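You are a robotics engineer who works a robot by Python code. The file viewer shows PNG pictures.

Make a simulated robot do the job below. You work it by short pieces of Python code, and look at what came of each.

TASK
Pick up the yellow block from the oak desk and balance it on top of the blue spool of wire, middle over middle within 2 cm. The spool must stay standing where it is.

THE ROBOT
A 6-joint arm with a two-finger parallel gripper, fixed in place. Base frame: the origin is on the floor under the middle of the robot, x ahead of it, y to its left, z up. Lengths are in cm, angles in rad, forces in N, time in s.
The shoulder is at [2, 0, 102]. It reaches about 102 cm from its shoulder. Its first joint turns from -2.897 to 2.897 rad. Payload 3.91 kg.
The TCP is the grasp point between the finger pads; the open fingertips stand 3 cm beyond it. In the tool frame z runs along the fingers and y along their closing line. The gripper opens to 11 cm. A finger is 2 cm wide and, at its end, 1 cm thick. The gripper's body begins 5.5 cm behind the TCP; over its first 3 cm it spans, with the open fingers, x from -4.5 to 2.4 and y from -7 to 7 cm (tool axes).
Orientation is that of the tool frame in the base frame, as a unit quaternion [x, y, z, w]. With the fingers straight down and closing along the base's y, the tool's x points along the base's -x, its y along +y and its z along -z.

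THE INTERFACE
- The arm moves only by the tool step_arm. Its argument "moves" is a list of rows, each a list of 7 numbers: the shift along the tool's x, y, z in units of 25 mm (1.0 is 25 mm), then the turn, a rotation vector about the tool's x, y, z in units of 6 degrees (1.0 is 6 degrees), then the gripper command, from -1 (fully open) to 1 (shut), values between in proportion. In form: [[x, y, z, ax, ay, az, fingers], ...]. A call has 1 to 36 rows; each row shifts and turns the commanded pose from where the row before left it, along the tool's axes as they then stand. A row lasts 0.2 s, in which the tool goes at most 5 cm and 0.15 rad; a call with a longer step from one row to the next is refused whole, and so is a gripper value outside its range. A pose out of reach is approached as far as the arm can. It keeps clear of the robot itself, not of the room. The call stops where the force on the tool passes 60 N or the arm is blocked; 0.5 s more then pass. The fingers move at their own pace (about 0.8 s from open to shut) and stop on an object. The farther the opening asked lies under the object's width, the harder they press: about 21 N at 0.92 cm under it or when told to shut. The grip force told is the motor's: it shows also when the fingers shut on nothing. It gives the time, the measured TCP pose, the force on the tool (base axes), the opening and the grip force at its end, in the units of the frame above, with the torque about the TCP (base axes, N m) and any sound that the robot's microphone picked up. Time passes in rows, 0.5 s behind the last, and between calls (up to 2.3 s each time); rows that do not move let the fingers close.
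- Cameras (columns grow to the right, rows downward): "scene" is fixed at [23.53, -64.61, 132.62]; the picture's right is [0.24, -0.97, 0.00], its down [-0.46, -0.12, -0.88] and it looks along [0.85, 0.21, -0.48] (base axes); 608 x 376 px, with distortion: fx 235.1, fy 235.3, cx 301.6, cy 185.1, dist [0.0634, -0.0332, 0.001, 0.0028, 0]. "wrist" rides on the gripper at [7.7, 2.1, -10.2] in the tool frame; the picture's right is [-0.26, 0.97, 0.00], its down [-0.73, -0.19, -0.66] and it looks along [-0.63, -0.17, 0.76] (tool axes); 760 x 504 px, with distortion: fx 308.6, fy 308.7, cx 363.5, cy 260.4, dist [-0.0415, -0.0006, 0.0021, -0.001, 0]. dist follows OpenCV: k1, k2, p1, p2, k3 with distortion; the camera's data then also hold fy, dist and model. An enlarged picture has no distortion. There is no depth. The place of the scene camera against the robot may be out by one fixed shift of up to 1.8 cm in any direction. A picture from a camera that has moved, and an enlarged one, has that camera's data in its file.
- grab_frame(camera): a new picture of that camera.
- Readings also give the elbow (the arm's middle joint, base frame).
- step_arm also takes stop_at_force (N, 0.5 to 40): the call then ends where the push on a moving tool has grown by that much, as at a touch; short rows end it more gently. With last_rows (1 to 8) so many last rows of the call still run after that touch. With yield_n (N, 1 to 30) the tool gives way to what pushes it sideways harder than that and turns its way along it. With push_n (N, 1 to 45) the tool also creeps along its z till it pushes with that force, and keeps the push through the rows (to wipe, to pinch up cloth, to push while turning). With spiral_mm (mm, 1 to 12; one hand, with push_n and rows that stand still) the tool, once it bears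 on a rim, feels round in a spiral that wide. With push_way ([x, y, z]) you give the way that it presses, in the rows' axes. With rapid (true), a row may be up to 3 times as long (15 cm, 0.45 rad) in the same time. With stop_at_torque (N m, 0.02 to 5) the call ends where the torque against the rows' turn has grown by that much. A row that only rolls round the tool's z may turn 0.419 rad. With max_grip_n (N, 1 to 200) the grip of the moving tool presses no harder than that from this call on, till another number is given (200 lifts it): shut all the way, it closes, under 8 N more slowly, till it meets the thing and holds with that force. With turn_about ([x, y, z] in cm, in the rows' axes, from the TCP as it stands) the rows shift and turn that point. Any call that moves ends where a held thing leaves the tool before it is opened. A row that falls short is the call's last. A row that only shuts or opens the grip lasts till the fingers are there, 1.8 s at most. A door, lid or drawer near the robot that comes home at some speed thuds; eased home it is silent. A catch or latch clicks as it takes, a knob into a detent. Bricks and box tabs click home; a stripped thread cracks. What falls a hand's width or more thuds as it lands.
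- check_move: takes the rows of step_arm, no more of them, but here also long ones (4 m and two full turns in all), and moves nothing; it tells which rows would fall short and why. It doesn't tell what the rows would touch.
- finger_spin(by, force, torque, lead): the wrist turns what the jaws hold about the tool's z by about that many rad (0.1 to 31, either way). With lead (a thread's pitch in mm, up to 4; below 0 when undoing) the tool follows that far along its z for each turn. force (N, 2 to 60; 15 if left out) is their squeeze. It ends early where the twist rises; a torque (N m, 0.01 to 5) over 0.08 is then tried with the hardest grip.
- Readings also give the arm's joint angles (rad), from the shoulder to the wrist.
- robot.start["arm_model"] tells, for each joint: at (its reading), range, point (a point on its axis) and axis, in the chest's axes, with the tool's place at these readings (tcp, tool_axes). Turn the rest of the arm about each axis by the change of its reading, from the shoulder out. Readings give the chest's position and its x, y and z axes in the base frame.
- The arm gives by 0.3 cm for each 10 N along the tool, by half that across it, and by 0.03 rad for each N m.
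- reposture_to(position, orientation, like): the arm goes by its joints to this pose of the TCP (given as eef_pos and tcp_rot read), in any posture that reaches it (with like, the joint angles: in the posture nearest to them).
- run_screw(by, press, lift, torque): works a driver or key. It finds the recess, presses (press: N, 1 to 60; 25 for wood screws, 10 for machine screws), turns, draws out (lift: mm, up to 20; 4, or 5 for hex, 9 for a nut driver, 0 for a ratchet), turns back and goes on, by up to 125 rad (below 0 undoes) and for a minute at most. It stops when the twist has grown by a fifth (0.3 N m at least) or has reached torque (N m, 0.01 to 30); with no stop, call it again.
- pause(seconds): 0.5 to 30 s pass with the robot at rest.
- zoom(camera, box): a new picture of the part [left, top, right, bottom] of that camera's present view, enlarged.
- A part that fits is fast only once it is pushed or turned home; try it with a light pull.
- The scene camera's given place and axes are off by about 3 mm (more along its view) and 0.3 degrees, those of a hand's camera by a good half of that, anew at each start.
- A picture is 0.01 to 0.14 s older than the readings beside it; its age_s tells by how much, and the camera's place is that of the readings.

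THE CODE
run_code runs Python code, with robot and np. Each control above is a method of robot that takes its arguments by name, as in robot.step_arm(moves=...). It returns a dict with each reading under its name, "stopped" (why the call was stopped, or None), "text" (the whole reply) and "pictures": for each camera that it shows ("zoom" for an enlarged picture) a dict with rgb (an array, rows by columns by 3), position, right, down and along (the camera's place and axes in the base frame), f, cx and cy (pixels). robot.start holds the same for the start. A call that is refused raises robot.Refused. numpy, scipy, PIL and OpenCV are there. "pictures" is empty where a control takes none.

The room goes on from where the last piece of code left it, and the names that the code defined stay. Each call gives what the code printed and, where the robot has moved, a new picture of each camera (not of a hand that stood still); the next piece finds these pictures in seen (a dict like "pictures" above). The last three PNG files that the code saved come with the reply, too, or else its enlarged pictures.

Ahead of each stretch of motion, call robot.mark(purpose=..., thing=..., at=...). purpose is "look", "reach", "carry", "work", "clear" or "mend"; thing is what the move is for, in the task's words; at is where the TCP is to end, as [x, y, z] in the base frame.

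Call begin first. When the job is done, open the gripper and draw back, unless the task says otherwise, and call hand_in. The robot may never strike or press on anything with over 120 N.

Request:
begin()

```text
The code runs in /workdir/runs/start0.
time: 0.0
eef_pos: [31.77, -28.37, 104.67]
tcp_rot: [0.0, 1.0, 0.0, -0.001]
contact_force: [0.9, -0.1, 0.4]
moment: [-0.01, 0.04, -0.02]
opening: 11.01
grip_force: 0.1
joint angles: [0.757, 0.204, 0.0, 1.772, 0.0, 1.166, -0.757]
elbow: [6.0, -3.63, 143.58]
chest position: [-0.04, 0.08, 101.95]
chest axes: [[1.0, 0.0, 0.0], [0.0, 1.0, 0.0], [0.0, 0.0, 1.0]]
at 0 s; pictures: scene, wrist
```

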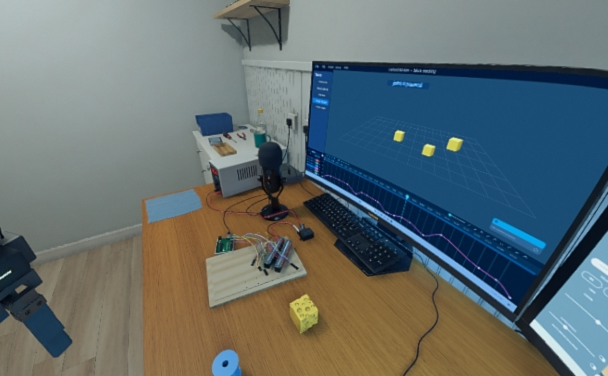

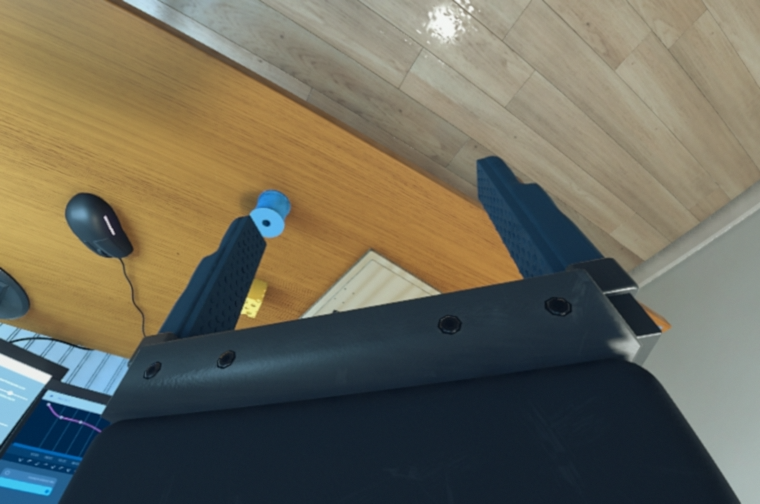

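```python
print(robot.start.keys())
for k,v in robot.start['pictures'].items():
    print(k,{a:b for a,b in v.items() if a!='rgb'})
print(robot.start['arm_model'])
z1=robot.zoom(camera='scene',box=[265,280,345,345])
z2=robot.zoom(camera='scene',box=[190,326,270,376])
z3=robot.zoom(camera='wrist',box=[210,175,330,325])
for z in (z1,z2,z3):
    print(z['text']); print({a:b for a,b in z['pictures']['zoom'].items() if a!='rgb'}, z['pictures']['zoom']['rgb'].shape)
```

```text
dict_keys(['stopped', 'text', 'time', 'eef_pos', 'tcp_rot', 'contact_force', 'moment', 'opening', 'grip_force', 'joint angles', 'elbow', 'chest position', 'chest axes', 'pictures', 'arm_model'])
scene {'position': array([ 23.53, -64.61, 132.62]), 'right': array([ 0.2423, -0.9702,  0.    ]), 'down': array([-0.4646, -0.116 , -0.8779]), 'along': array([ 0.8517,  0.2127, -0.4789]), 'f': 235.1, 'cx': 301.6, 'cy': 185.1, 'fy': 235.3, 'dist': array([ 0.0634, -0.0332,  0.001 ,  0.0028,  0.    ]), 'model': 'radial', 'age_s': 0.108}
wrist {'position': array([ 24.1 , -26.25, 114.95]), 'right': array([ 0.2582,  0.9661, -0.0022]), 'down': array([ 0.7301, -0.1937,  0.6554]), 'along': array([ 0.6327, -0.1708, -0.7553]), 'f': 308.6, 'cx': 363.5, 'cy': 260.4, 'fy': 308.7, 'dist': array([-0.0415, -0.0006,  0.0021, -0.001 ,  0.    ]), 'model': 'radial', 'age_s': 0.102}
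{'at': [0.75712, 0.20368, 0.0, 1.77221, -0.00017, 1.16571, -0.75712], 'range': [[-2.86234, 2.86234], [-1.46608, 2.05949], [0.0, 0.0], [0.03491, 2.6529], [-2.86234, 2.86234], [-2.00713, 2.00713], [-3.00197, 3.00197]], 'point': [[2.0, 0.0, -17.0], [2.0, 0.0, 0.0], [3.85, -1.75, 12.34], [6.04, -3.82, 41.74], [13.73, -11.09, 33.94], [31.9, -28.26, 23.22], [31.9, -28.26, 16.22]], 'axis': [[0.0, 0.0, -1.0], [0.6869, 0.7268, 0.0], [0.0, 0.0, 0.0], [0.6869, 0.7268, 0.0], [0.6679, -0.6313, -0.3941], [0.6869, 0.7268, -0.0001], [0.0, -0.0001, -1.0]], 'slides': [False, False, False, False, False, False, False], 'tcp': [31.9, -28.26, 2.72], 'tool_axes': [[-1.0, 0.0001, 0.0], [0.0001, 1.0, -0.0001], [0.0, -0.0001, -1.0]]}
6.04 times; it has an f, cx and cy of its own
{'position': array([ 23.53, -64.61, 132.62]), 'right': array([ 0.2423, -0.9702,  0.    ]), 'down': array([-0.4646, -0.116 , -0.8779]), 'along': array([ 0.8517,  0.2127, -0.4789]), 'f': 1419.4, 'cx': 284.7, 'cy': -565.1, 'age_s': 0.108} (378, 608, 3)
7.77 times; it has an f, cx and cy of its own
{'position': array([ 23.53, -64.61, 132.62]), 'right': array([ 0.2423, -0.9702,  0.    ]), 'down': array([-0.4646, -0.116 , -0.8779]), 'along': array([ 0.8517,  0.2127, -0.4789]), 'f': 1825.8, 'cx': 849.7, 'cy': -1065.2, 'age_s': 0.108} (378, 608, 3)
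3.32 times; it has an f, cx and cy of its own
{'position': array([ 24.1 , -26.25, 114.95]), 'right': array([ 0.2582,  0.9661, -0.0022]), 'down': array([ 0.7301, -0.1937,  0.6554]), 'along': array([ 0.6327, -0.1708, -0.7553]), 'f': 1025.4, 'cx': 694.0, 'cy': 288.2, 'age_s': 0.102} (505, 760, 3)
at 0 s; pictures: 002_zoom.png, 003_zoom.png, 004_zoom.png
```

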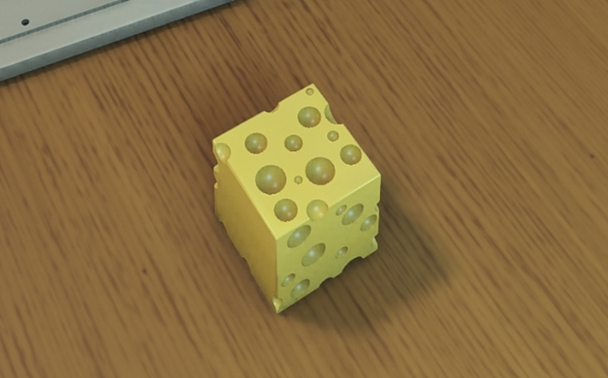

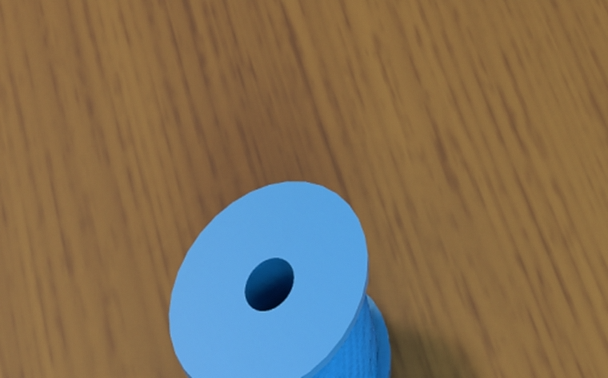

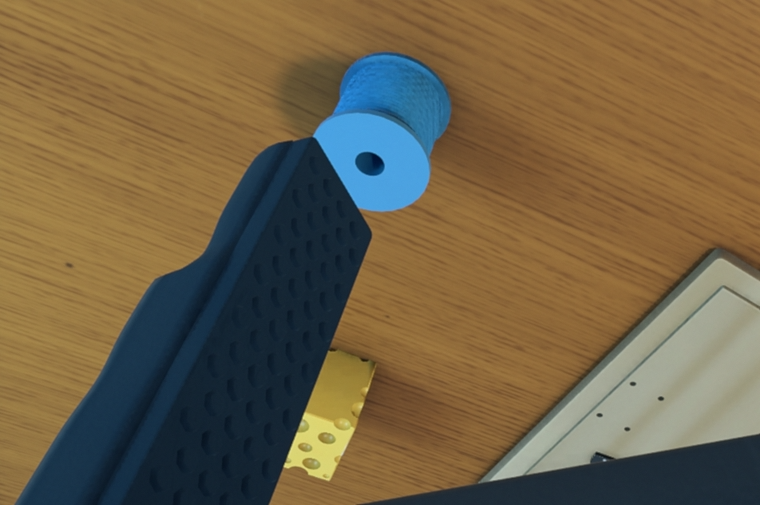

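```python
import cv2
from scipy.spatial.transform import Rotation as Rot
def ray(p,u,v):
    if 'dist' in p and p.get('dist') is not None:
        K=np.array([[p['f'],0,p['cx']],[0,p.get('fy',p['f']),p['cy']],[0,0,1]])
        x,y=cv2.undistortPoints(np.array([[[u,v]]],float),K,np.array(p['dist'],float))[0,0]
    else:
        x=(u-p['cx'])/p['f'];y=(v-p['cy'])/p['f']
    d=np.array(p['along'])+x*np.array(p['right'])+y*np.array(p['down'])
    return np.array(p['position'],float),d/np.linalg.norm(d)
def tri(*rs):
    A=np.zeros((3,3));b=np.zeros(3)
    for o,d in rs:
        M=np.eye(3)-np.outer(d,d);A+=M;b+=M@o
    X=np.linalg.solve(A,b)
    return X.round(2),[round(float(np.linalg.norm(np.cross(X-o,d))),2) for o,d in rs]
def atz(r,z):
    o,d=r;return o+d*(z-o[2])/d[2]
def proj(p,X):
    d=np.array(X,float)-p['position'];c=np.array([d@p['right'],d@p['down'],d@p['along']])
    x,y=c[0]/c[2],c[1]/c[2]
    if 'dist' in p:
        k1,k2,p1,p2,k3=p['dist'];r2=x*x+y*y;s=1+k1*r2+k2*r2**2+k3*r2**3
        x,y=x*s+2*p1*x*y+p2*(r2+2*x*x),y*s+p1*(r2+2*y*y)+2*p2*x*y
    return np.array([p['cx']+p['f']*x,p['cy']+p.get('fy',p['f'])*y])
P1,P2,P3=[z['pictures']['zoom'] for z in (z1,z2,z3)]
print('spool top',tri(ray(P2,269.5,284),ray(P3,370,163.5)))
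print('B',tri(ray(P1,314,83),ray(P3,331,480)))
print('A',tri(ray(P1,213,141),ray(P3,357,428)))
print('A bottom',tri(ray(P1,217,217),ray(P3,376,362)))
for z in (78,79,80,81,82):
    c=[atz(ray(P1,*q),z) for q in [(213,141),(314,83),(381,176),(276,236)]]
    print(z,np.round(c,2).tolist(),[round(np.linalg.norm(c[i]-c[(i+1)%4]),2) for i in range(4)],np.mean(c,0))
    o,d=ray(P1,277,312)
    print('  ',tri((o,d),(c[3],np.array([0,0,1.]))))
z4=robot.zoom(camera='scene',box=[130,170,460,376])
```

```text
spool top (array([ 43.13, -44.71,  80.93]), [0.16, 0.16])
B (array([ 61.56, -56.39,  80.33]), [0.23, 0.23])
A (array([ 58.01, -53.04,  80.37]), [0.2, 0.2])
A bottom (array([ 57.87, -53.14,  75.72]), [0.17, 0.17])
78 [[59.82, -52.44, 78.0], [63.55, -55.94, 78.0], [59.98, -59.58, 78.0], [56.49, -56.02, 78.0]] [np.float64(5.11), np.float64(5.1), np.float64(4.99), np.float64(4.89)] [ 59.9608855 -55.9951094  78.       ]
   (array([ 56.49, -56.04,  72.84]), [0.01, 0.01])
79 [[59.16, -52.66, 79.0], [62.82, -56.09, 79.0], [59.32, -59.67, 79.0], [55.89, -56.18, 79.0]] [np.float64(5.02), np.float64(5.0), np.float64(4.89), np.float64(4.8)] [ 59.29389748 -56.1528335   79.        ]
   (array([ 55.89, -56.19,  73.94]), [0.01, 0.01])
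80 [[58.49, -52.89, 80.0], [62.08, -56.25, 80.0], [58.65, -59.76, 80.0], [55.28, -56.34, 80.0]] [np.float64(4.92), np.float64(4.91), np.float64(4.8), np.float64(4.71)] [ 58.62690947 -56.31055761  80.        ]
   (array([ 55.29, -56.35,  75.03]), [0.01, 0.01])
81 [[57.83, -53.11, 81.0], [61.35, -56.41, 81.0], [57.98, -59.86, 81.0], [54.68, -56.5, 81.0]] [np.float64(4.83), np.float64(4.82), np.float64(4.71), np.float64(4.62)] [ 57.95992145 -56.46828171  81.        ]
   (array([ 54.68, -56.51,  76.13]), [0.01, 0.01])
82 [[57.16, -53.33, 82.0], [60.62, -56.57, 82.0], [57.32, -59.95, 82.0], [54.08, -56.65, 82.0]] [np.float64(4.74), np.float64(4.72), np.float64(4.62), np.float64(4.53)] [ 57.29293343 -56.62600581  82.        ]
   (array([ 54.08, -56.66,  77.22]), [0.01, 0.01])
at 0 s; pictures: 005_zoom.png
```

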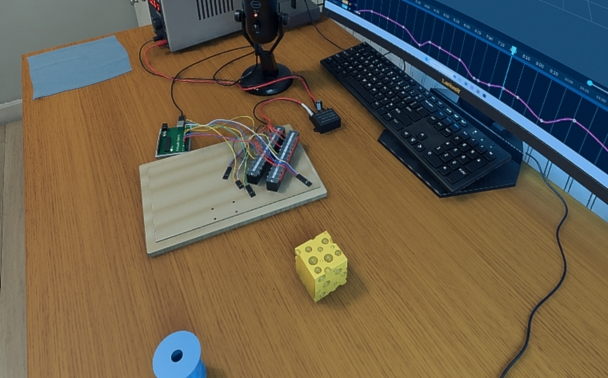

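```python
R0=Rot.from_quat([0,1,0,0])
def Ryaw(deg): return Rot.from_euler('z',deg,degrees=True)*R0
cur={'p':np.array(robot.start['eef_pos'],float),'R':Rot.from_quat(robot.start['tcp_rot'])}
def rows_for(poses,g,p=None,R=None):
    p=cur['p'] if p is None else p; R=cur['R'] if R is None else R
    rows=[]
    for i,(p2,R2) in enumerate(poses):
        d=R.inv().apply(np.array(p2)-p)/2.5
        w=(R.inv()*R2).as_rotvec()/np.radians(6)
        gi=g[i] if hasattr(g,'__len__') else g
        rows.append([*map(float,d),*map(float,w),float(gi)]);p=np.array(p2);R=R2
    return rows
def line(p1,R1,n,ease=True):
    p0,Ra=cur['p'],cur['R'];w=(Ra.inv()*R1).as_rotvec();out=[]
    for i in range(1,n+1):
        t=i/n;s=(0.5*t+0.5*(3*t*t-2*t**3)) if ease else t
        out.append((p0+(np.array(p1)-p0)*s,Ra*Rot.from_rotvec(w*s)))
    return out
def run(rows,**k):
    r=robot.step_arm(moves=rows,**k)
    cur['p']=np.array(r['eef_pos'],float);cur['R']=Rot.from_quat(r['tcp_rot'])
    print(r['text']);return r
pre=np.array([58.2,-56.2,89.5])
print(robot.check_move(moves=rows_for(line(pre,Ryaw(-44),14)+[(np.array([58.4,-56.3,79.5]),Ryaw(-44)),(np.array([43.1,-44.7,85]),Ryaw(-44))],-1))['text'])
robot.mark(purpose='reach',thing='yellow block',at=[58.4,-56.3,79.4])
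mid=cur['p']+(pre-cur['p'])*0.45
r=run(rows_for(line(mid,Ryaw(-24),7),-1))
```

```text
every row is in reach
time: 2.0
eef_pos: [43.77, -41.0, 97.95]
tcp_rot: [0.21, 0.978, 0.002, 0.0]
contact_force: [0.2, -1.0, 0.4]
moment: [0.03, 0.0, -0.01]
opening: 11.01
grip_force: 0.1
joint angles: [0.775, 0.653, 0.0, 1.328, 0.0, 1.162, -0.353]
elbow: [18.32, -16.22, 137.06]
joints allow a turn about the tool's z of: [3.316, -2.618]
chest position: [-0.04, 0.07, 101.95]
chest axes: [[1.0, 0.0, 0.0], [0.0, 1.0, 0.0], [0.0, 0.0, 1.0]]
at 2 s; pictures: scene, wrist
```

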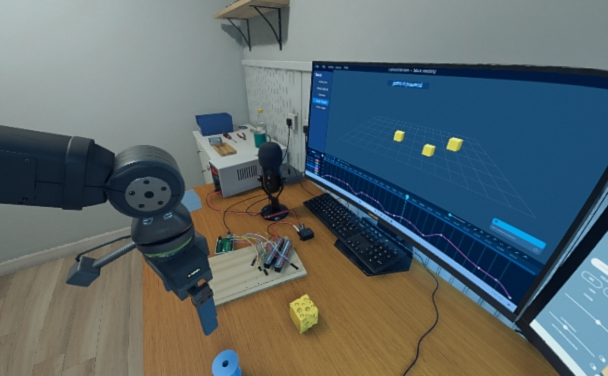

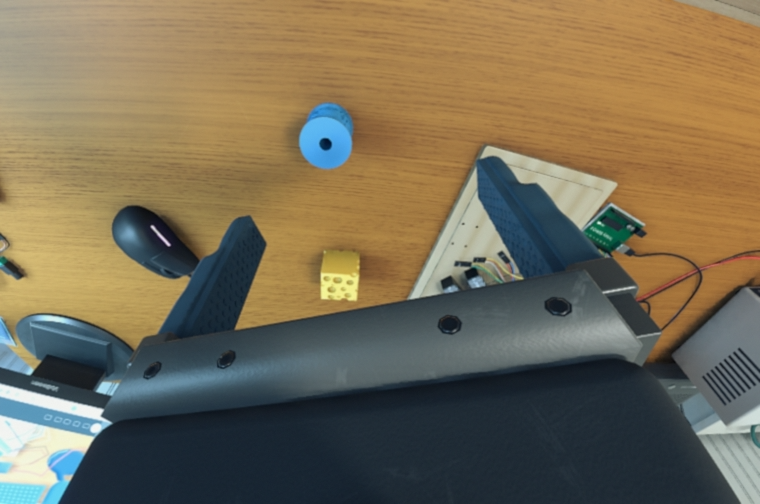

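```python
W1=seen['wrist']
P5=robot.zoom(camera='wrist',box=[265,95,391,179])['pictures']['zoom']
P6=robot.zoom(camera='wrist',box=[277,233,403,317])['pictures']['zoom']
for p in (P5,P6): print({a:b for a,b in p.items() if a!='rgb'})
```

```text
{'position': array([ 37.58, -35.95, 108.13]), 'right': array([0.6305, 0.7762, 0.0008]), 'down': array([ 0.5857, -0.4764,  0.6557]), 'along': array([ 0.5094, -0.413 , -0.755 ]), 'f': 1790.2, 'cx': 589.1, 'cy': 979.0, 'age_s': 0.102}
{'position': array([ 37.58, -35.95, 108.13]), 'right': array([0.6305, 0.7762, 0.0008]), 'down': array([ 0.5857, -0.4764,  0.6557]), 'along': array([ 0.5094, -0.413 , -0.755 ]), 'f': 1847.3, 'cx': 521.0, 'cy': 164.9, 'age_s': 0.102}
at 2 s; pictures: 009_zoom.png, 010_zoom.png
```

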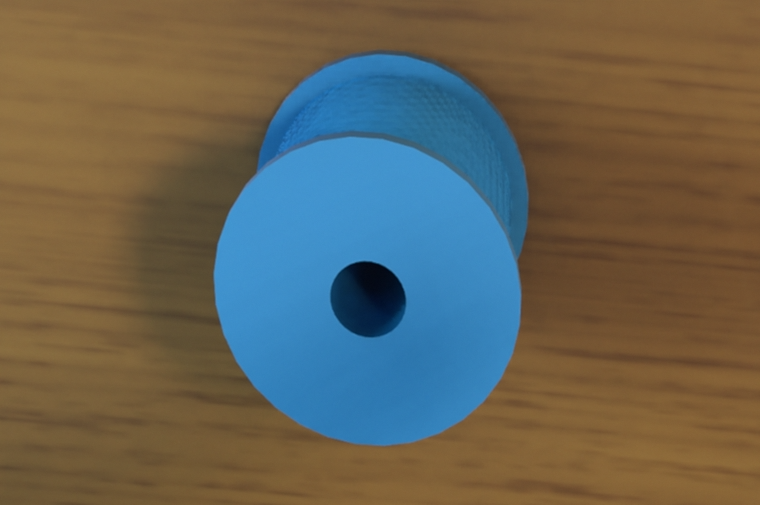

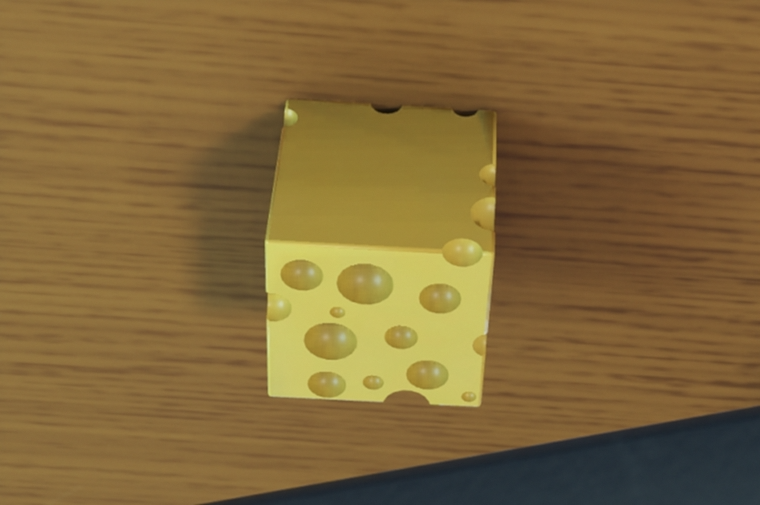

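```python
print('spool ww',tri(ray(P5,368,299),ray(P3,370,163.5)))
print('spool ws',tri(ray(P5,368,299),ray(P2,269.5,284)))
S={'A':(213,141),'B':(314,83),'C':(381,176),'D':(276,236),'Db':(277,312),'Ab':(217,217)}
Wc={'A':(494,252),'B':(481,406),'C':(269,396),'D':(266,239),'Db':(286,100),'Ab':(497,112)}
for k in S: print(k,tri(ray(P1,*S[k]),ray(P6,*Wc[k])))
print('B ww',tri(ray(P6,*Wc['B']),ray(P3,331,480)))
print('A ww',tri(ray(P6,*Wc['A']),ray(P3,357,428)))
print('Ab ww',tri(ray(P6,*Wc['Ab']),ray(P3,376,362)))
for z in (79.5,80,80.5,81):
    c=[atz(ray(P6,*Wc[k]),z) for k in 'ABCD']
    print(z,[round(float(np.linalg.norm(c[i]-c[(i+1)%4])),2) for i in range(4)],np.mean(c,0),[round(float(np.degrees(np.arctan2(*(c[(i+1)%4]-c[i])[1::-1]))),1) for i in range(4)])
    e=[atz(ray(P5,*q),z+.5) for q in [(214,280),(521,300),(360,137),(385,446),(368,299)]]
    print('  spool',e[4],[round(float(np.linalg.norm(x-e[4])),2) for x in e[:4]])
```

```text
spool ww (array([ 43.4 , -45.11,  80.15]), [0.02, 0.02])
spool ws (array([ 43.2 , -44.75,  81.18]), [0.01, 0.01])
A (array([ 57.93, -53.04,  80.52]), [0.18, 0.18])
B (array([ 61.51, -56.37,  80.44]), [0.2, 0.2])
C (array([ 58.2 , -59.82,  80.43]), [0.14, 0.14])
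D (array([ 54.71, -56.44,  80.54]), [0.21, 0.21])
Db (array([ 54.65, -56.49,  75.91]), [0.13, 0.13])
Ab (array([ 57.94, -53.1 ,  75.76]), [0.08, 0.08])
B ww (array([ 61.74, -56.73,  79.86]), [0.01, 0.01])
A ww (array([ 58.04, -53.25,  80.07]), [0.01, 0.01])
Ab ww (array([ 58.25, -53.5 ,  75.07]), [0.06, 0.06])
79.5 [4.94, 4.89, 4.98, 4.86] [ 58.57510409 -57.07427443  79.5       ] [-43.1, -133.2, 136.5, 46.4]
  spool [ 43.43630284 -45.13576615  80.        ] [2.39, 2.39, 2.39, 2.42]
80 [4.85, 4.8, 4.89, 4.78] [ 58.20844142 -56.70535591  80.        ] [-43.1, -133.2, 136.5, 46.4]
  spool [ 43.3322093  -44.97249266  80.5       ] [2.34, 2.35, 2.34, 2.38]
80.5 [4.76, 4.72, 4.8, 4.69] [ 57.84177876 -56.33643739  80.5       ] [-43.1, -133.2, 136.5, 46.4]
  spool [ 43.22811575 -44.80921918  81.        ] [2.3, 2.31, 2.3, 2.34]
81 [4.68, 4.63, 4.71, 4.61] [ 57.4751161  -55.96751887  81.        ] [-43.1, -133.2, 136.5, 46.4]
  spool [ 43.12402221 -44.6459457   81.5       ] [2.26, 2.27, 2.26, 2.29]
at 2 s; pictures: none, as the robot has not moved
```

```python
robot.mark(purpose='reach',thing='yellow block',at=[58.2,-56.7,79.1])
p0=cur['p'].copy();Ra=cur['R'];p1=np.array([58.2,-56.7,85.5]);pc=np.array([57.0,-55.4,92.0]);R1=Ryaw(-43.3)
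w=(Ra.inv()*R1).as_rotvec();n=9;poses=[]
for i in range(1,n+1):
    t=i/n;s=0.4*t+0.6*(3*t*t-2*t**3)
    poses.append(((1-s)**2*p0+2*s*(1-s)*pc+s*s*p1,Ra*Rot.from_rotvec(w*(1-(1-s)**2))))
rows=rows_for(poses,-1);print(np.round([np.linalg.norm(x[:3])*2.5 for x in rows],2))
r=run(rows)
P7=robot.zoom(camera='wrist',box=[260,110,470,250])['pictures']['zoom']
```

```text
[2.59 3.69 4.14 4.05 3.56 2.86 2.14 1.49 0.9 ]
time: 4.3
eef_pos: [58.44, -56.5, 85.55]
tcp_rot: [0.368, 0.93, -0.002, 0.002]
contact_force: [-0.2, 0.1, 0.4]
moment: [-0.01, 0.0, 0.01]
opening: 11.01
grip_force: 0.1
joint angles: [0.785, 1.358, 0.0, 0.332, -0.002, 1.447, -0.033]
elbow: [30.67, -28.41, 113.83]
joints allow a turn about the tool's z of: [2.967, -2.967]
chest position: [-0.04, 0.09, 101.95]
chest axes: [[1.0, 0.0, 0.0], [0.0, 1.0, -0.0001], [0.0, 0.0001, 1.0]]
at 4 s; pictures: scene, wrist, 012_zoom.png
```

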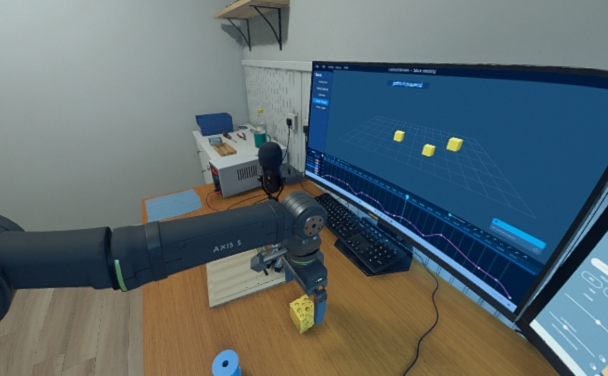

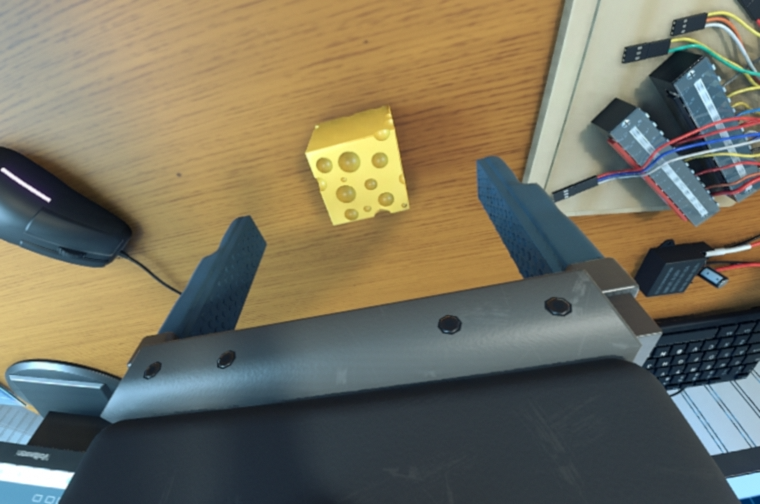

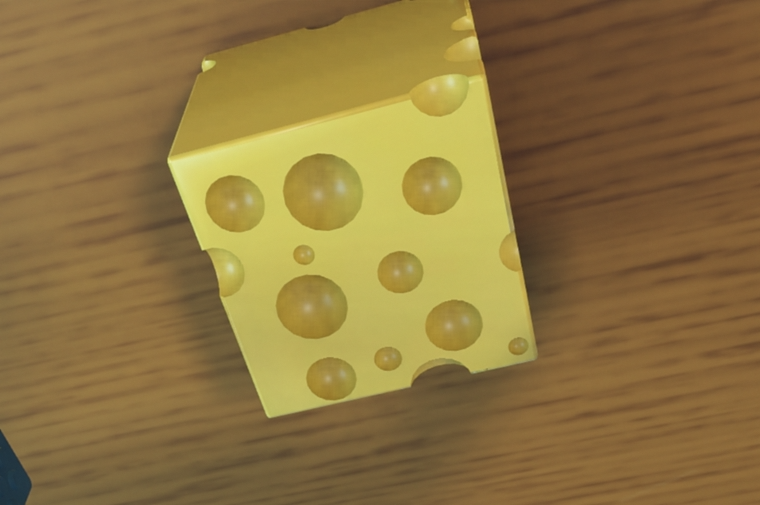

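```python
W2=seen['wrist']
W7={'A':(485,75),'B':(538,359),'C':(268,418),'D':(167,159),'Db':(205,56)}
for k in W7: print(k,tri(ray(P7,*W7[k]),ray(P6,*Wc[k])))
print('Ab',tri(ray(W2,389,106),ray(P6,*Wc['Ab'])))
for z in (79.8,80,80.2):
    c=[atz(ray(P7,*W7[k]),z) for k in 'ABCD']
    print(z,[round(float(np.linalg.norm(c[i]-c[(i+1)%4])),2) for i in range(4)],np.mean(c,0),[round(float(np.degrees(np.arctan2(*(c[(i+1)%4]-c[i])[1::-1]))),1) for i in range(4)])
print(robot.check_move(moves=rows_for(line([58.3,-56.7,79.1],Ryaw(-43.3),5),-1))['text'])
```

```text
A (array([ 58.2 , -53.26,  79.94]), [0.11, 0.11])
B (array([ 61.6 , -56.47,  80.1 ]), [0.1, 0.1])
C (array([ 58.44, -60.1 ,  79.86]), [0.12, 0.12])
D (array([ 54.96, -56.82,  79.77]), [0.11, 0.11])
Db (array([ 54.95, -56.79,  75.15]), [0.14, 0.14])
Ab (array([ 58.3 , -53.34,  75.13]), [0.09, 0.09])
79.8 [4.81, 4.81, 4.82, 4.8] [ 58.39726177 -56.60893638  79.8       ] [-43.5, -133.5, 136.4, 46.5]
80 [4.75, 4.75, 4.76, 4.74] [ 58.34475062 -56.52070336  80.        ] [-43.5, -133.5, 136.4, 46.5]
80.2 [4.69, 4.69, 4.7, 4.68] [ 58.29223947 -56.43247035  80.2       ] [-43.5, -133.5, 136.4, 46.5]
every row is in reach
at 4 s; pictures: scene, wrist
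```

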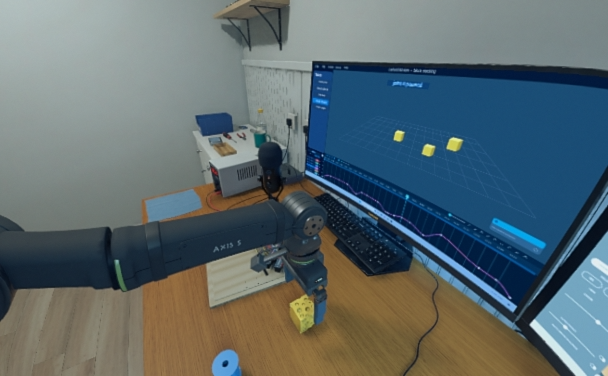

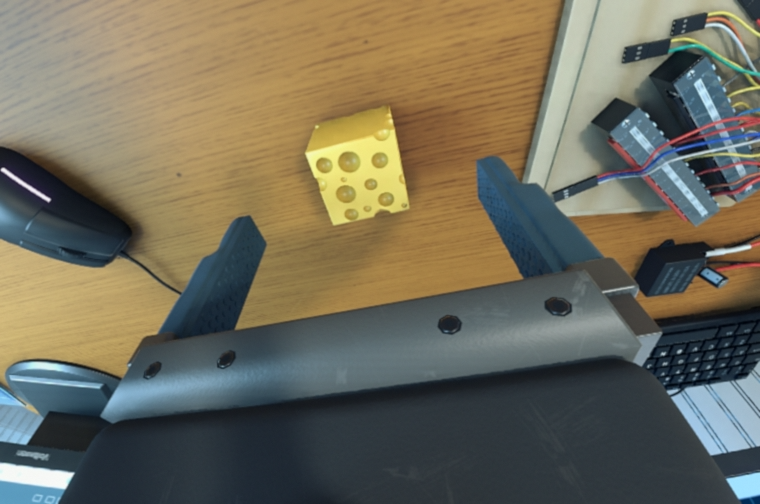

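```python
robot.mark(purpose='reach',thing='yellow block',at=[58.35,-56.6,79.1])
rows=rows_for(line([58.35,-56.6,79.1],Ryaw(-43.5),6),[-0.9,-0.8,-0.7,-0.6,-0.5,-0.4])
rows+=[[0,0,0,0,0,0,-0.4],[0,0,0,0,0,0,1]]
r=run(rows,max_grip_n=15)
P8=robot.zoom(camera='scene',box=[255,275,365,350])['pictures']['zoom']
```

```text
time: 8.0
eef_pos: [58.24, -56.59, 78.96]
tcp_rot: [0.369, 0.929, 0.002, -0.002]
contact_force: [-0.1, 0.2, 0.4]
mean force: [-0.15, -0.07, 0.02]
moment: [0.02, 0.02, 0.0]
opening: 4.82
grip_force: 12.1
joint angles: [0.791, 1.442, 0.0, 0.33, 0.002, 1.375, -0.035]
elbow: [31.01, -29.43, 110.31]
joints allow a turn about the tool's z of: [2.967, -2.967]
chest position: [-0.04, 0.08, 101.95]
chest axes: [[1.0, 0.0, 0.0], [0.0, 1.0, 0.0], [0.0, 0.0, 1.0]]
at 8 s; pictures: scene, wrist, 017_zoom.png
```

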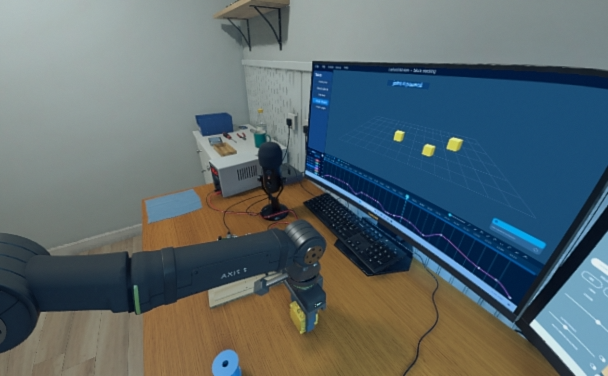

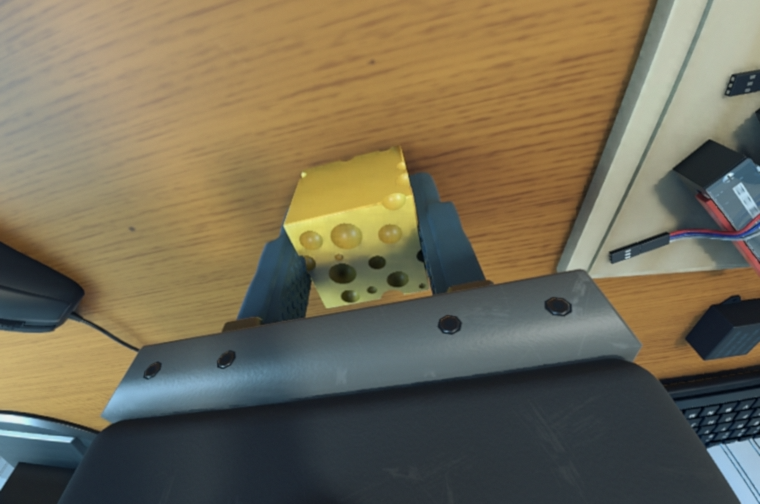

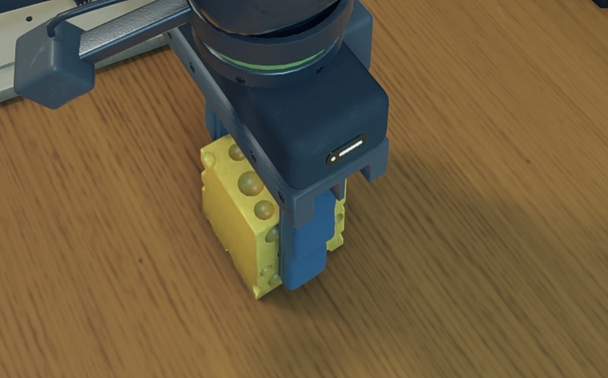

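```python
W3=seen['wrist'];pg=cur['p'].copy();Rg=cur['R']
robot.mark(purpose='carry',thing='yellow block',at=[43.4,-45.05,84.2])
p0=cur['p'].copy();c1=p0+[0,0,10.];p3=np.array([43.35,-45.05,87.3]);c2=np.array([48,-48.6,91.])
n=13;poses=[]
for i in range(1,n+1):
    t=i/n;s=0.3*t+0.7*(3*t*t-2*t**3)
    poses.append(((1-s)**3*p0+3*s*(1-s)**2*c1+3*s*s*(1-s)*c2+s**3*p3,Ryaw(-43.5)))
print(np.round([q[0] for q in poses],1))
r=run(rows_for(poses,1))
P9=robot.zoom(camera='scene',box=[160,285,300,376])['pictures']['zoom']
P10=robot.zoom(camera='wrist',box=[200,90,530,320])['pictures']['zoom']
```

```text
[[ 58.2 -56.6  80. ]
 [ 58.  -56.4  81.5]
 [ 57.5 -56.   83.2]
 [ 56.6 -55.3  85. ]
 [ 55.2 -54.2  86.6]
 [ 53.5 -52.9  87.8]
 [ 51.5 -51.4  88.6]
 [ 49.5 -49.8  89. ]
 [ 47.6 -48.4  89. ]
 [ 46.  -47.1  88.6]
 [ 44.7 -46.1  88.2]
 [ 43.9 -45.4  87.7]
 [ 43.4 -45.   87.3]]
time: 11.1
eef_pos: [43.25, -45.17, 87.47]
tcp_rot: [0.37, 0.929, -0.001, 0.0]
contact_force: [0.3, -0.3, 0.1]
moment: [0.01, 0.02, 0.02]
opening: 4.82
grip_force: 12.2
joint angles: [0.829, 0.836, 0.0, 1.312, -0.003, 0.99, -0.072]
elbow: [21.53, -21.67, 132.6]
joints allow a turn about the tool's z of: [2.967, -2.793]
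chest position: [-0.04, 0.08, 101.95]
chest axes: [[1.0, 0.0, 0.0], [0.0, 1.0, 0.0], [0.0, 0.0, 1.0]]
at 11 s; pictures: scene, wrist, 020_zoom.png, 021_zoom.png
```

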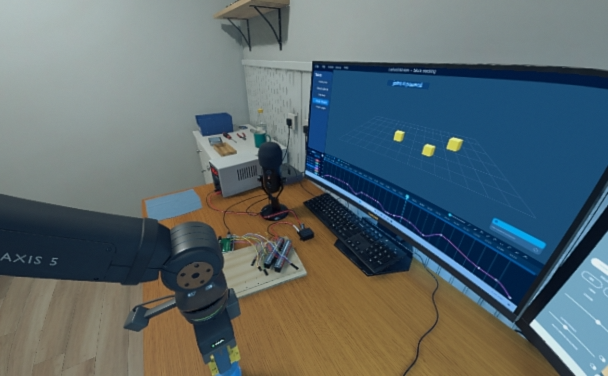

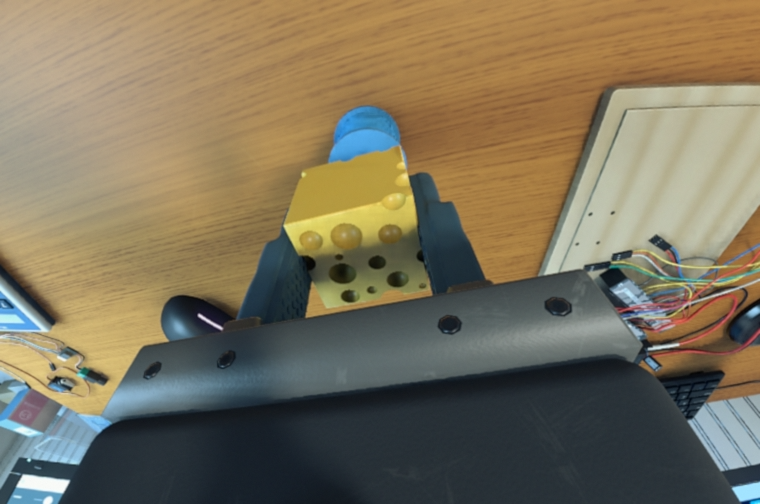

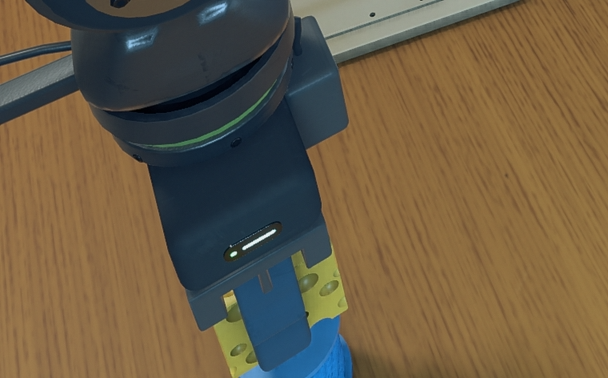

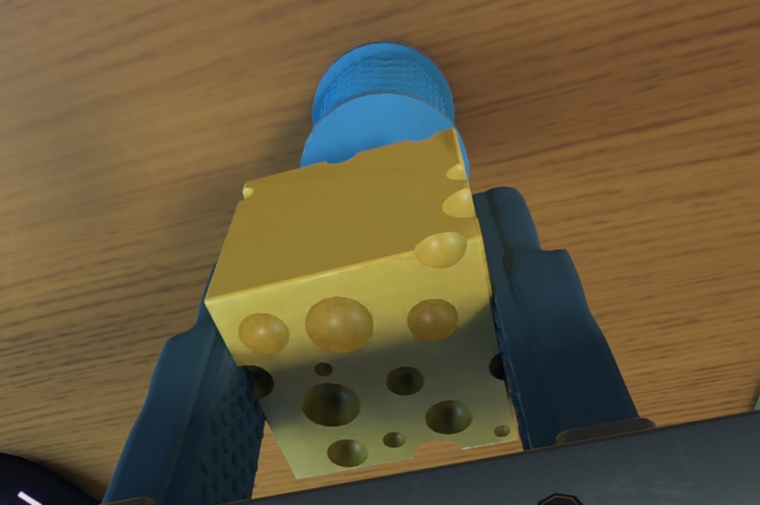

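```python
def circ(pts):
    pts=np.array(pts)[:,:2];A=np.c_[2*pts,np.ones(len(pts))];s=np.linalg.lstsq(A,(pts**2).sum(1),rcond=None)[0]
    return s[:2].round(2),round(float(np.sqrt(s[2]+s[0]**2+s[1]**2)),2)
rim=[(301,164),(312,131),(345,103),(385,93),(420,102),(452,124),(468,160),(469,178)]
for z in (79.8,80,80.2,80.5,81):
    print(z,circ([atz(ray(P10,*q),z) for q in rim]),atz(ray(P5,368,299),z).round(2))
rb=[(312,118),(325,74),(350,50),(382,41),(420,52),(445,80),(455,112)]
print('base',circ([atz(ray(P10,*q),75.1) for q in rb]))
zt=cur['p'][2]+0.88
c=[atz(ray(P10,*q),zt) for q in [(482,236),(519,439),(297,479),(205,301)]]
print([round(float(np.linalg.norm(c[i]-c[(i+1)%4])),2) for i in range(4)],np.mean(c,0),cur['p'])
```

```text
79.8 (array([ 43.51, -45.07]), 2.43) [ 43.48 -45.2   79.8 ]
80 (array([ 43.46, -44.99]), 2.41) [ 43.44 -45.14  80.  ]
80.2 (array([ 43.41, -44.91]), 2.38) [ 43.39 -45.07  80.2 ]
80.5 (array([ 43.33, -44.8 ]), 2.34) [ 43.33 -44.97  80.5 ]
81 (array([ 43.21, -44.6 ]), 2.27) [ 43.23 -44.81  81.  ]
base (array([ 43.48, -45.01]), 2.42)
[4.89, 4.89, 4.9, 4.83] [ 43.30544529 -45.19403427  88.35      ] [ 43.25 -45.17  87.47]
at 11 s; pictures: none, as the robot has not moved
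```

```python
robot.mark(purpose='carry',thing='yellow block',at=[43.4,-45.02,84.0])
p0=cur['p'].copy();zs=[86.9,86.3,85.7,85.2,84.85,84.6,84.45]+list(np.arange(84.33,83.2,-0.12))
poses=[]
for i,z in enumerate(zs):
    s=min(1,(i+1)/4);xy=p0[:2]+(np.array([43.4,-45.02])-p0[:2])*s
    poses.append((np.array([*xy,z]),Ryaw(-43.5)))
r=run(rows_for(poses,1),stop_at_force=2.5)
P11=robot.zoom(camera='scene',box=[175,305,285,376])['pictures']['zoom']
```

```text
time: 14.1
eef_pos: [43.38, -44.86, 84.11]
tcp_rot: [0.374, 0.928, -0.002, 0.001]
contact_force: [0.3, 0.2, -0.1]
moment: [0.02, -0.01, -0.02]
opening: 4.82
grip_force: 12.4
joint angles: [0.824, 0.888, 0.0, 1.321, -0.003, 0.929, -0.058]
elbow: [22.69, -22.57, 130.86]
joints allow a turn about the tool's z of: [2.967, -2.967]
chest position: [-0.04, 0.08, 101.95]
chest axes: [[1.0, 0.0, 0.0], [0.0, 1.0, 0.0], [0.0, 0.0, 1.0]]
stopped in row 12: the force on the tool changed by as much as was asked; the commanded pose now lies on the row's line, as far along as the tool got
at 14 s; pictures: scene, wrist, 024_zoom.png
```

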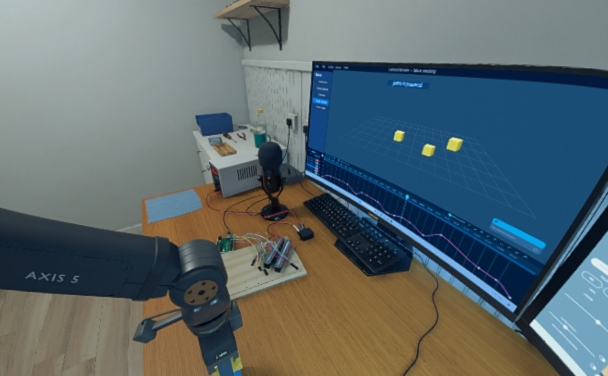

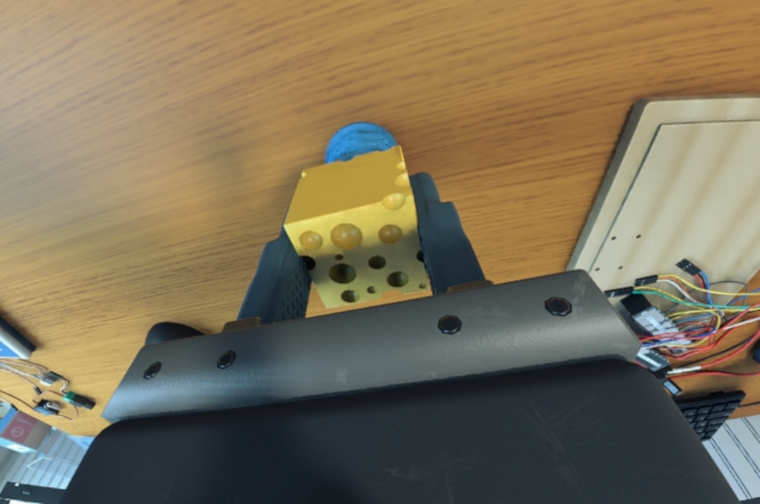

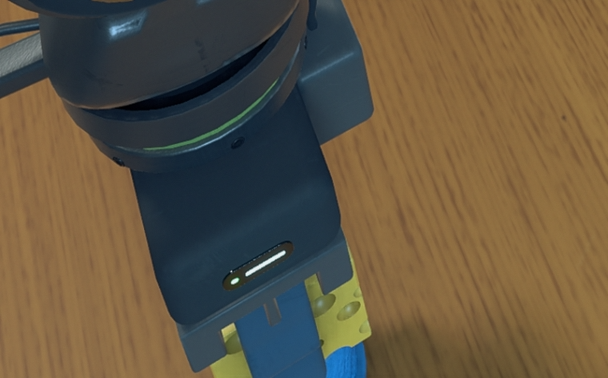

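```python
end=cur['p']+[0,0,12.]
robot.mark(purpose='clear',thing='yellow block',at=[float(x) for x in end])
rows=[[0,0,0,0,0,0,-0.6]]+rows_for(line(end,cur['R'],7),-1)
r=run(rows)
P12=robot.zoom(camera='scene',box=[175,305,285,376])['pictures']['zoom']
P13=robot.zoom(camera='wrist',box=[270,60,460,200])['pictures']['zoom']
```

```text
time: 16.6
eef_pos: [43.51, -44.66, 95.94]
tcp_rot: [0.374, 0.928, -0.001, 0.001]
contact_force: [0.5, 0.5, -0.4]
moment: [-0.01, 0.02, -0.03]
opening: 11.01
grip_force: 0.0
joint angles: [0.82, 0.724, 0.0, 1.264, -0.003, 1.15, -0.054]
elbow: [19.25, -18.74, 135.36]
joints allow a turn about the tool's z of: [2.967, -2.967]
chest position: [-0.04, 0.08, 101.95]
chest axes: [[1.0, 0.0, 0.0], [0.0, 1.0, 0.0], [0.0, 0.0, 1.0]]
at 17 s; pictures: scene, wrist, 027_zoom.png, 028_zoom.png
```

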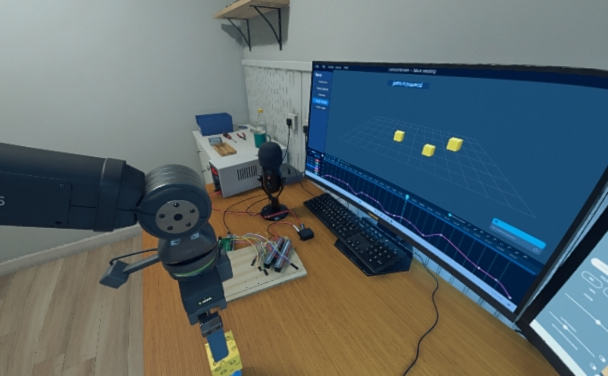

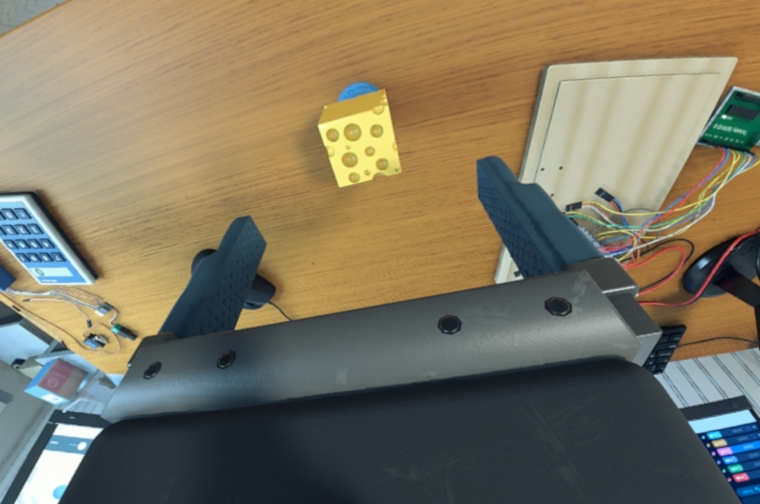

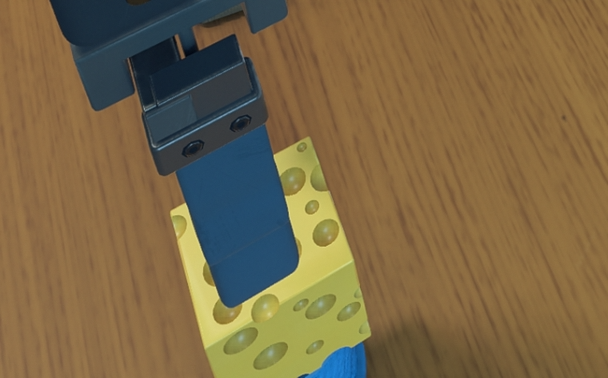

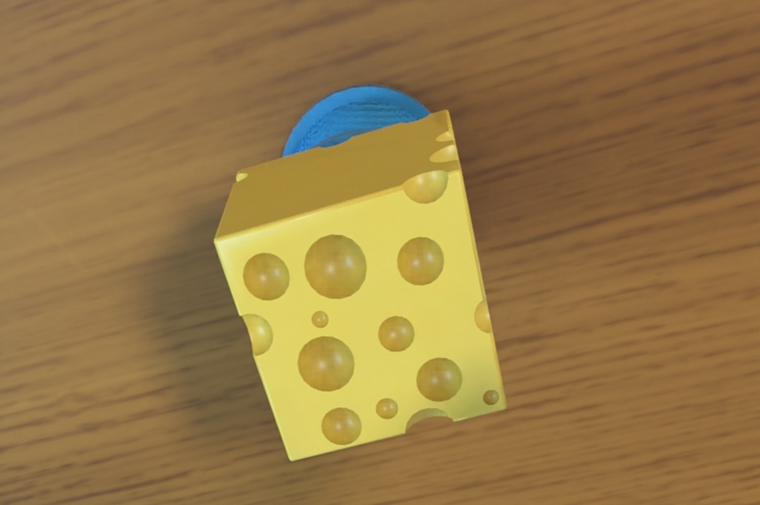

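```python
c=[atz(ray(P13,*q),84.9) for q in [(461,169),(507,408),(290,461),(214,239)]]
print([round(float(np.linalg.norm(c[i]-c[(i+1)%4])),2) for i in range(4)],np.mean(c,0))
pts=[atz(ray(P13,*q),75.1) for q in [(282,156),(297,124),(330,95),(370,85),(405,94),(432,113)]]
print(circ(pts),[round(float(np.linalg.norm(x[:2]-[43.48,-45.01])),2) for x in pts])
```

```text
[4.81, 4.82, 4.81, 4.8] [ 43.52217847 -45.0877515   84.9       ]
(array([ 43.51, -45.13]), 2.44) [2.44, 2.39, 2.34, 2.33, 2.31, 2.33]
at 17 s; pictures: none, as the robot has not moved
```

Request:
hand_in()

```text
Handed in.
```

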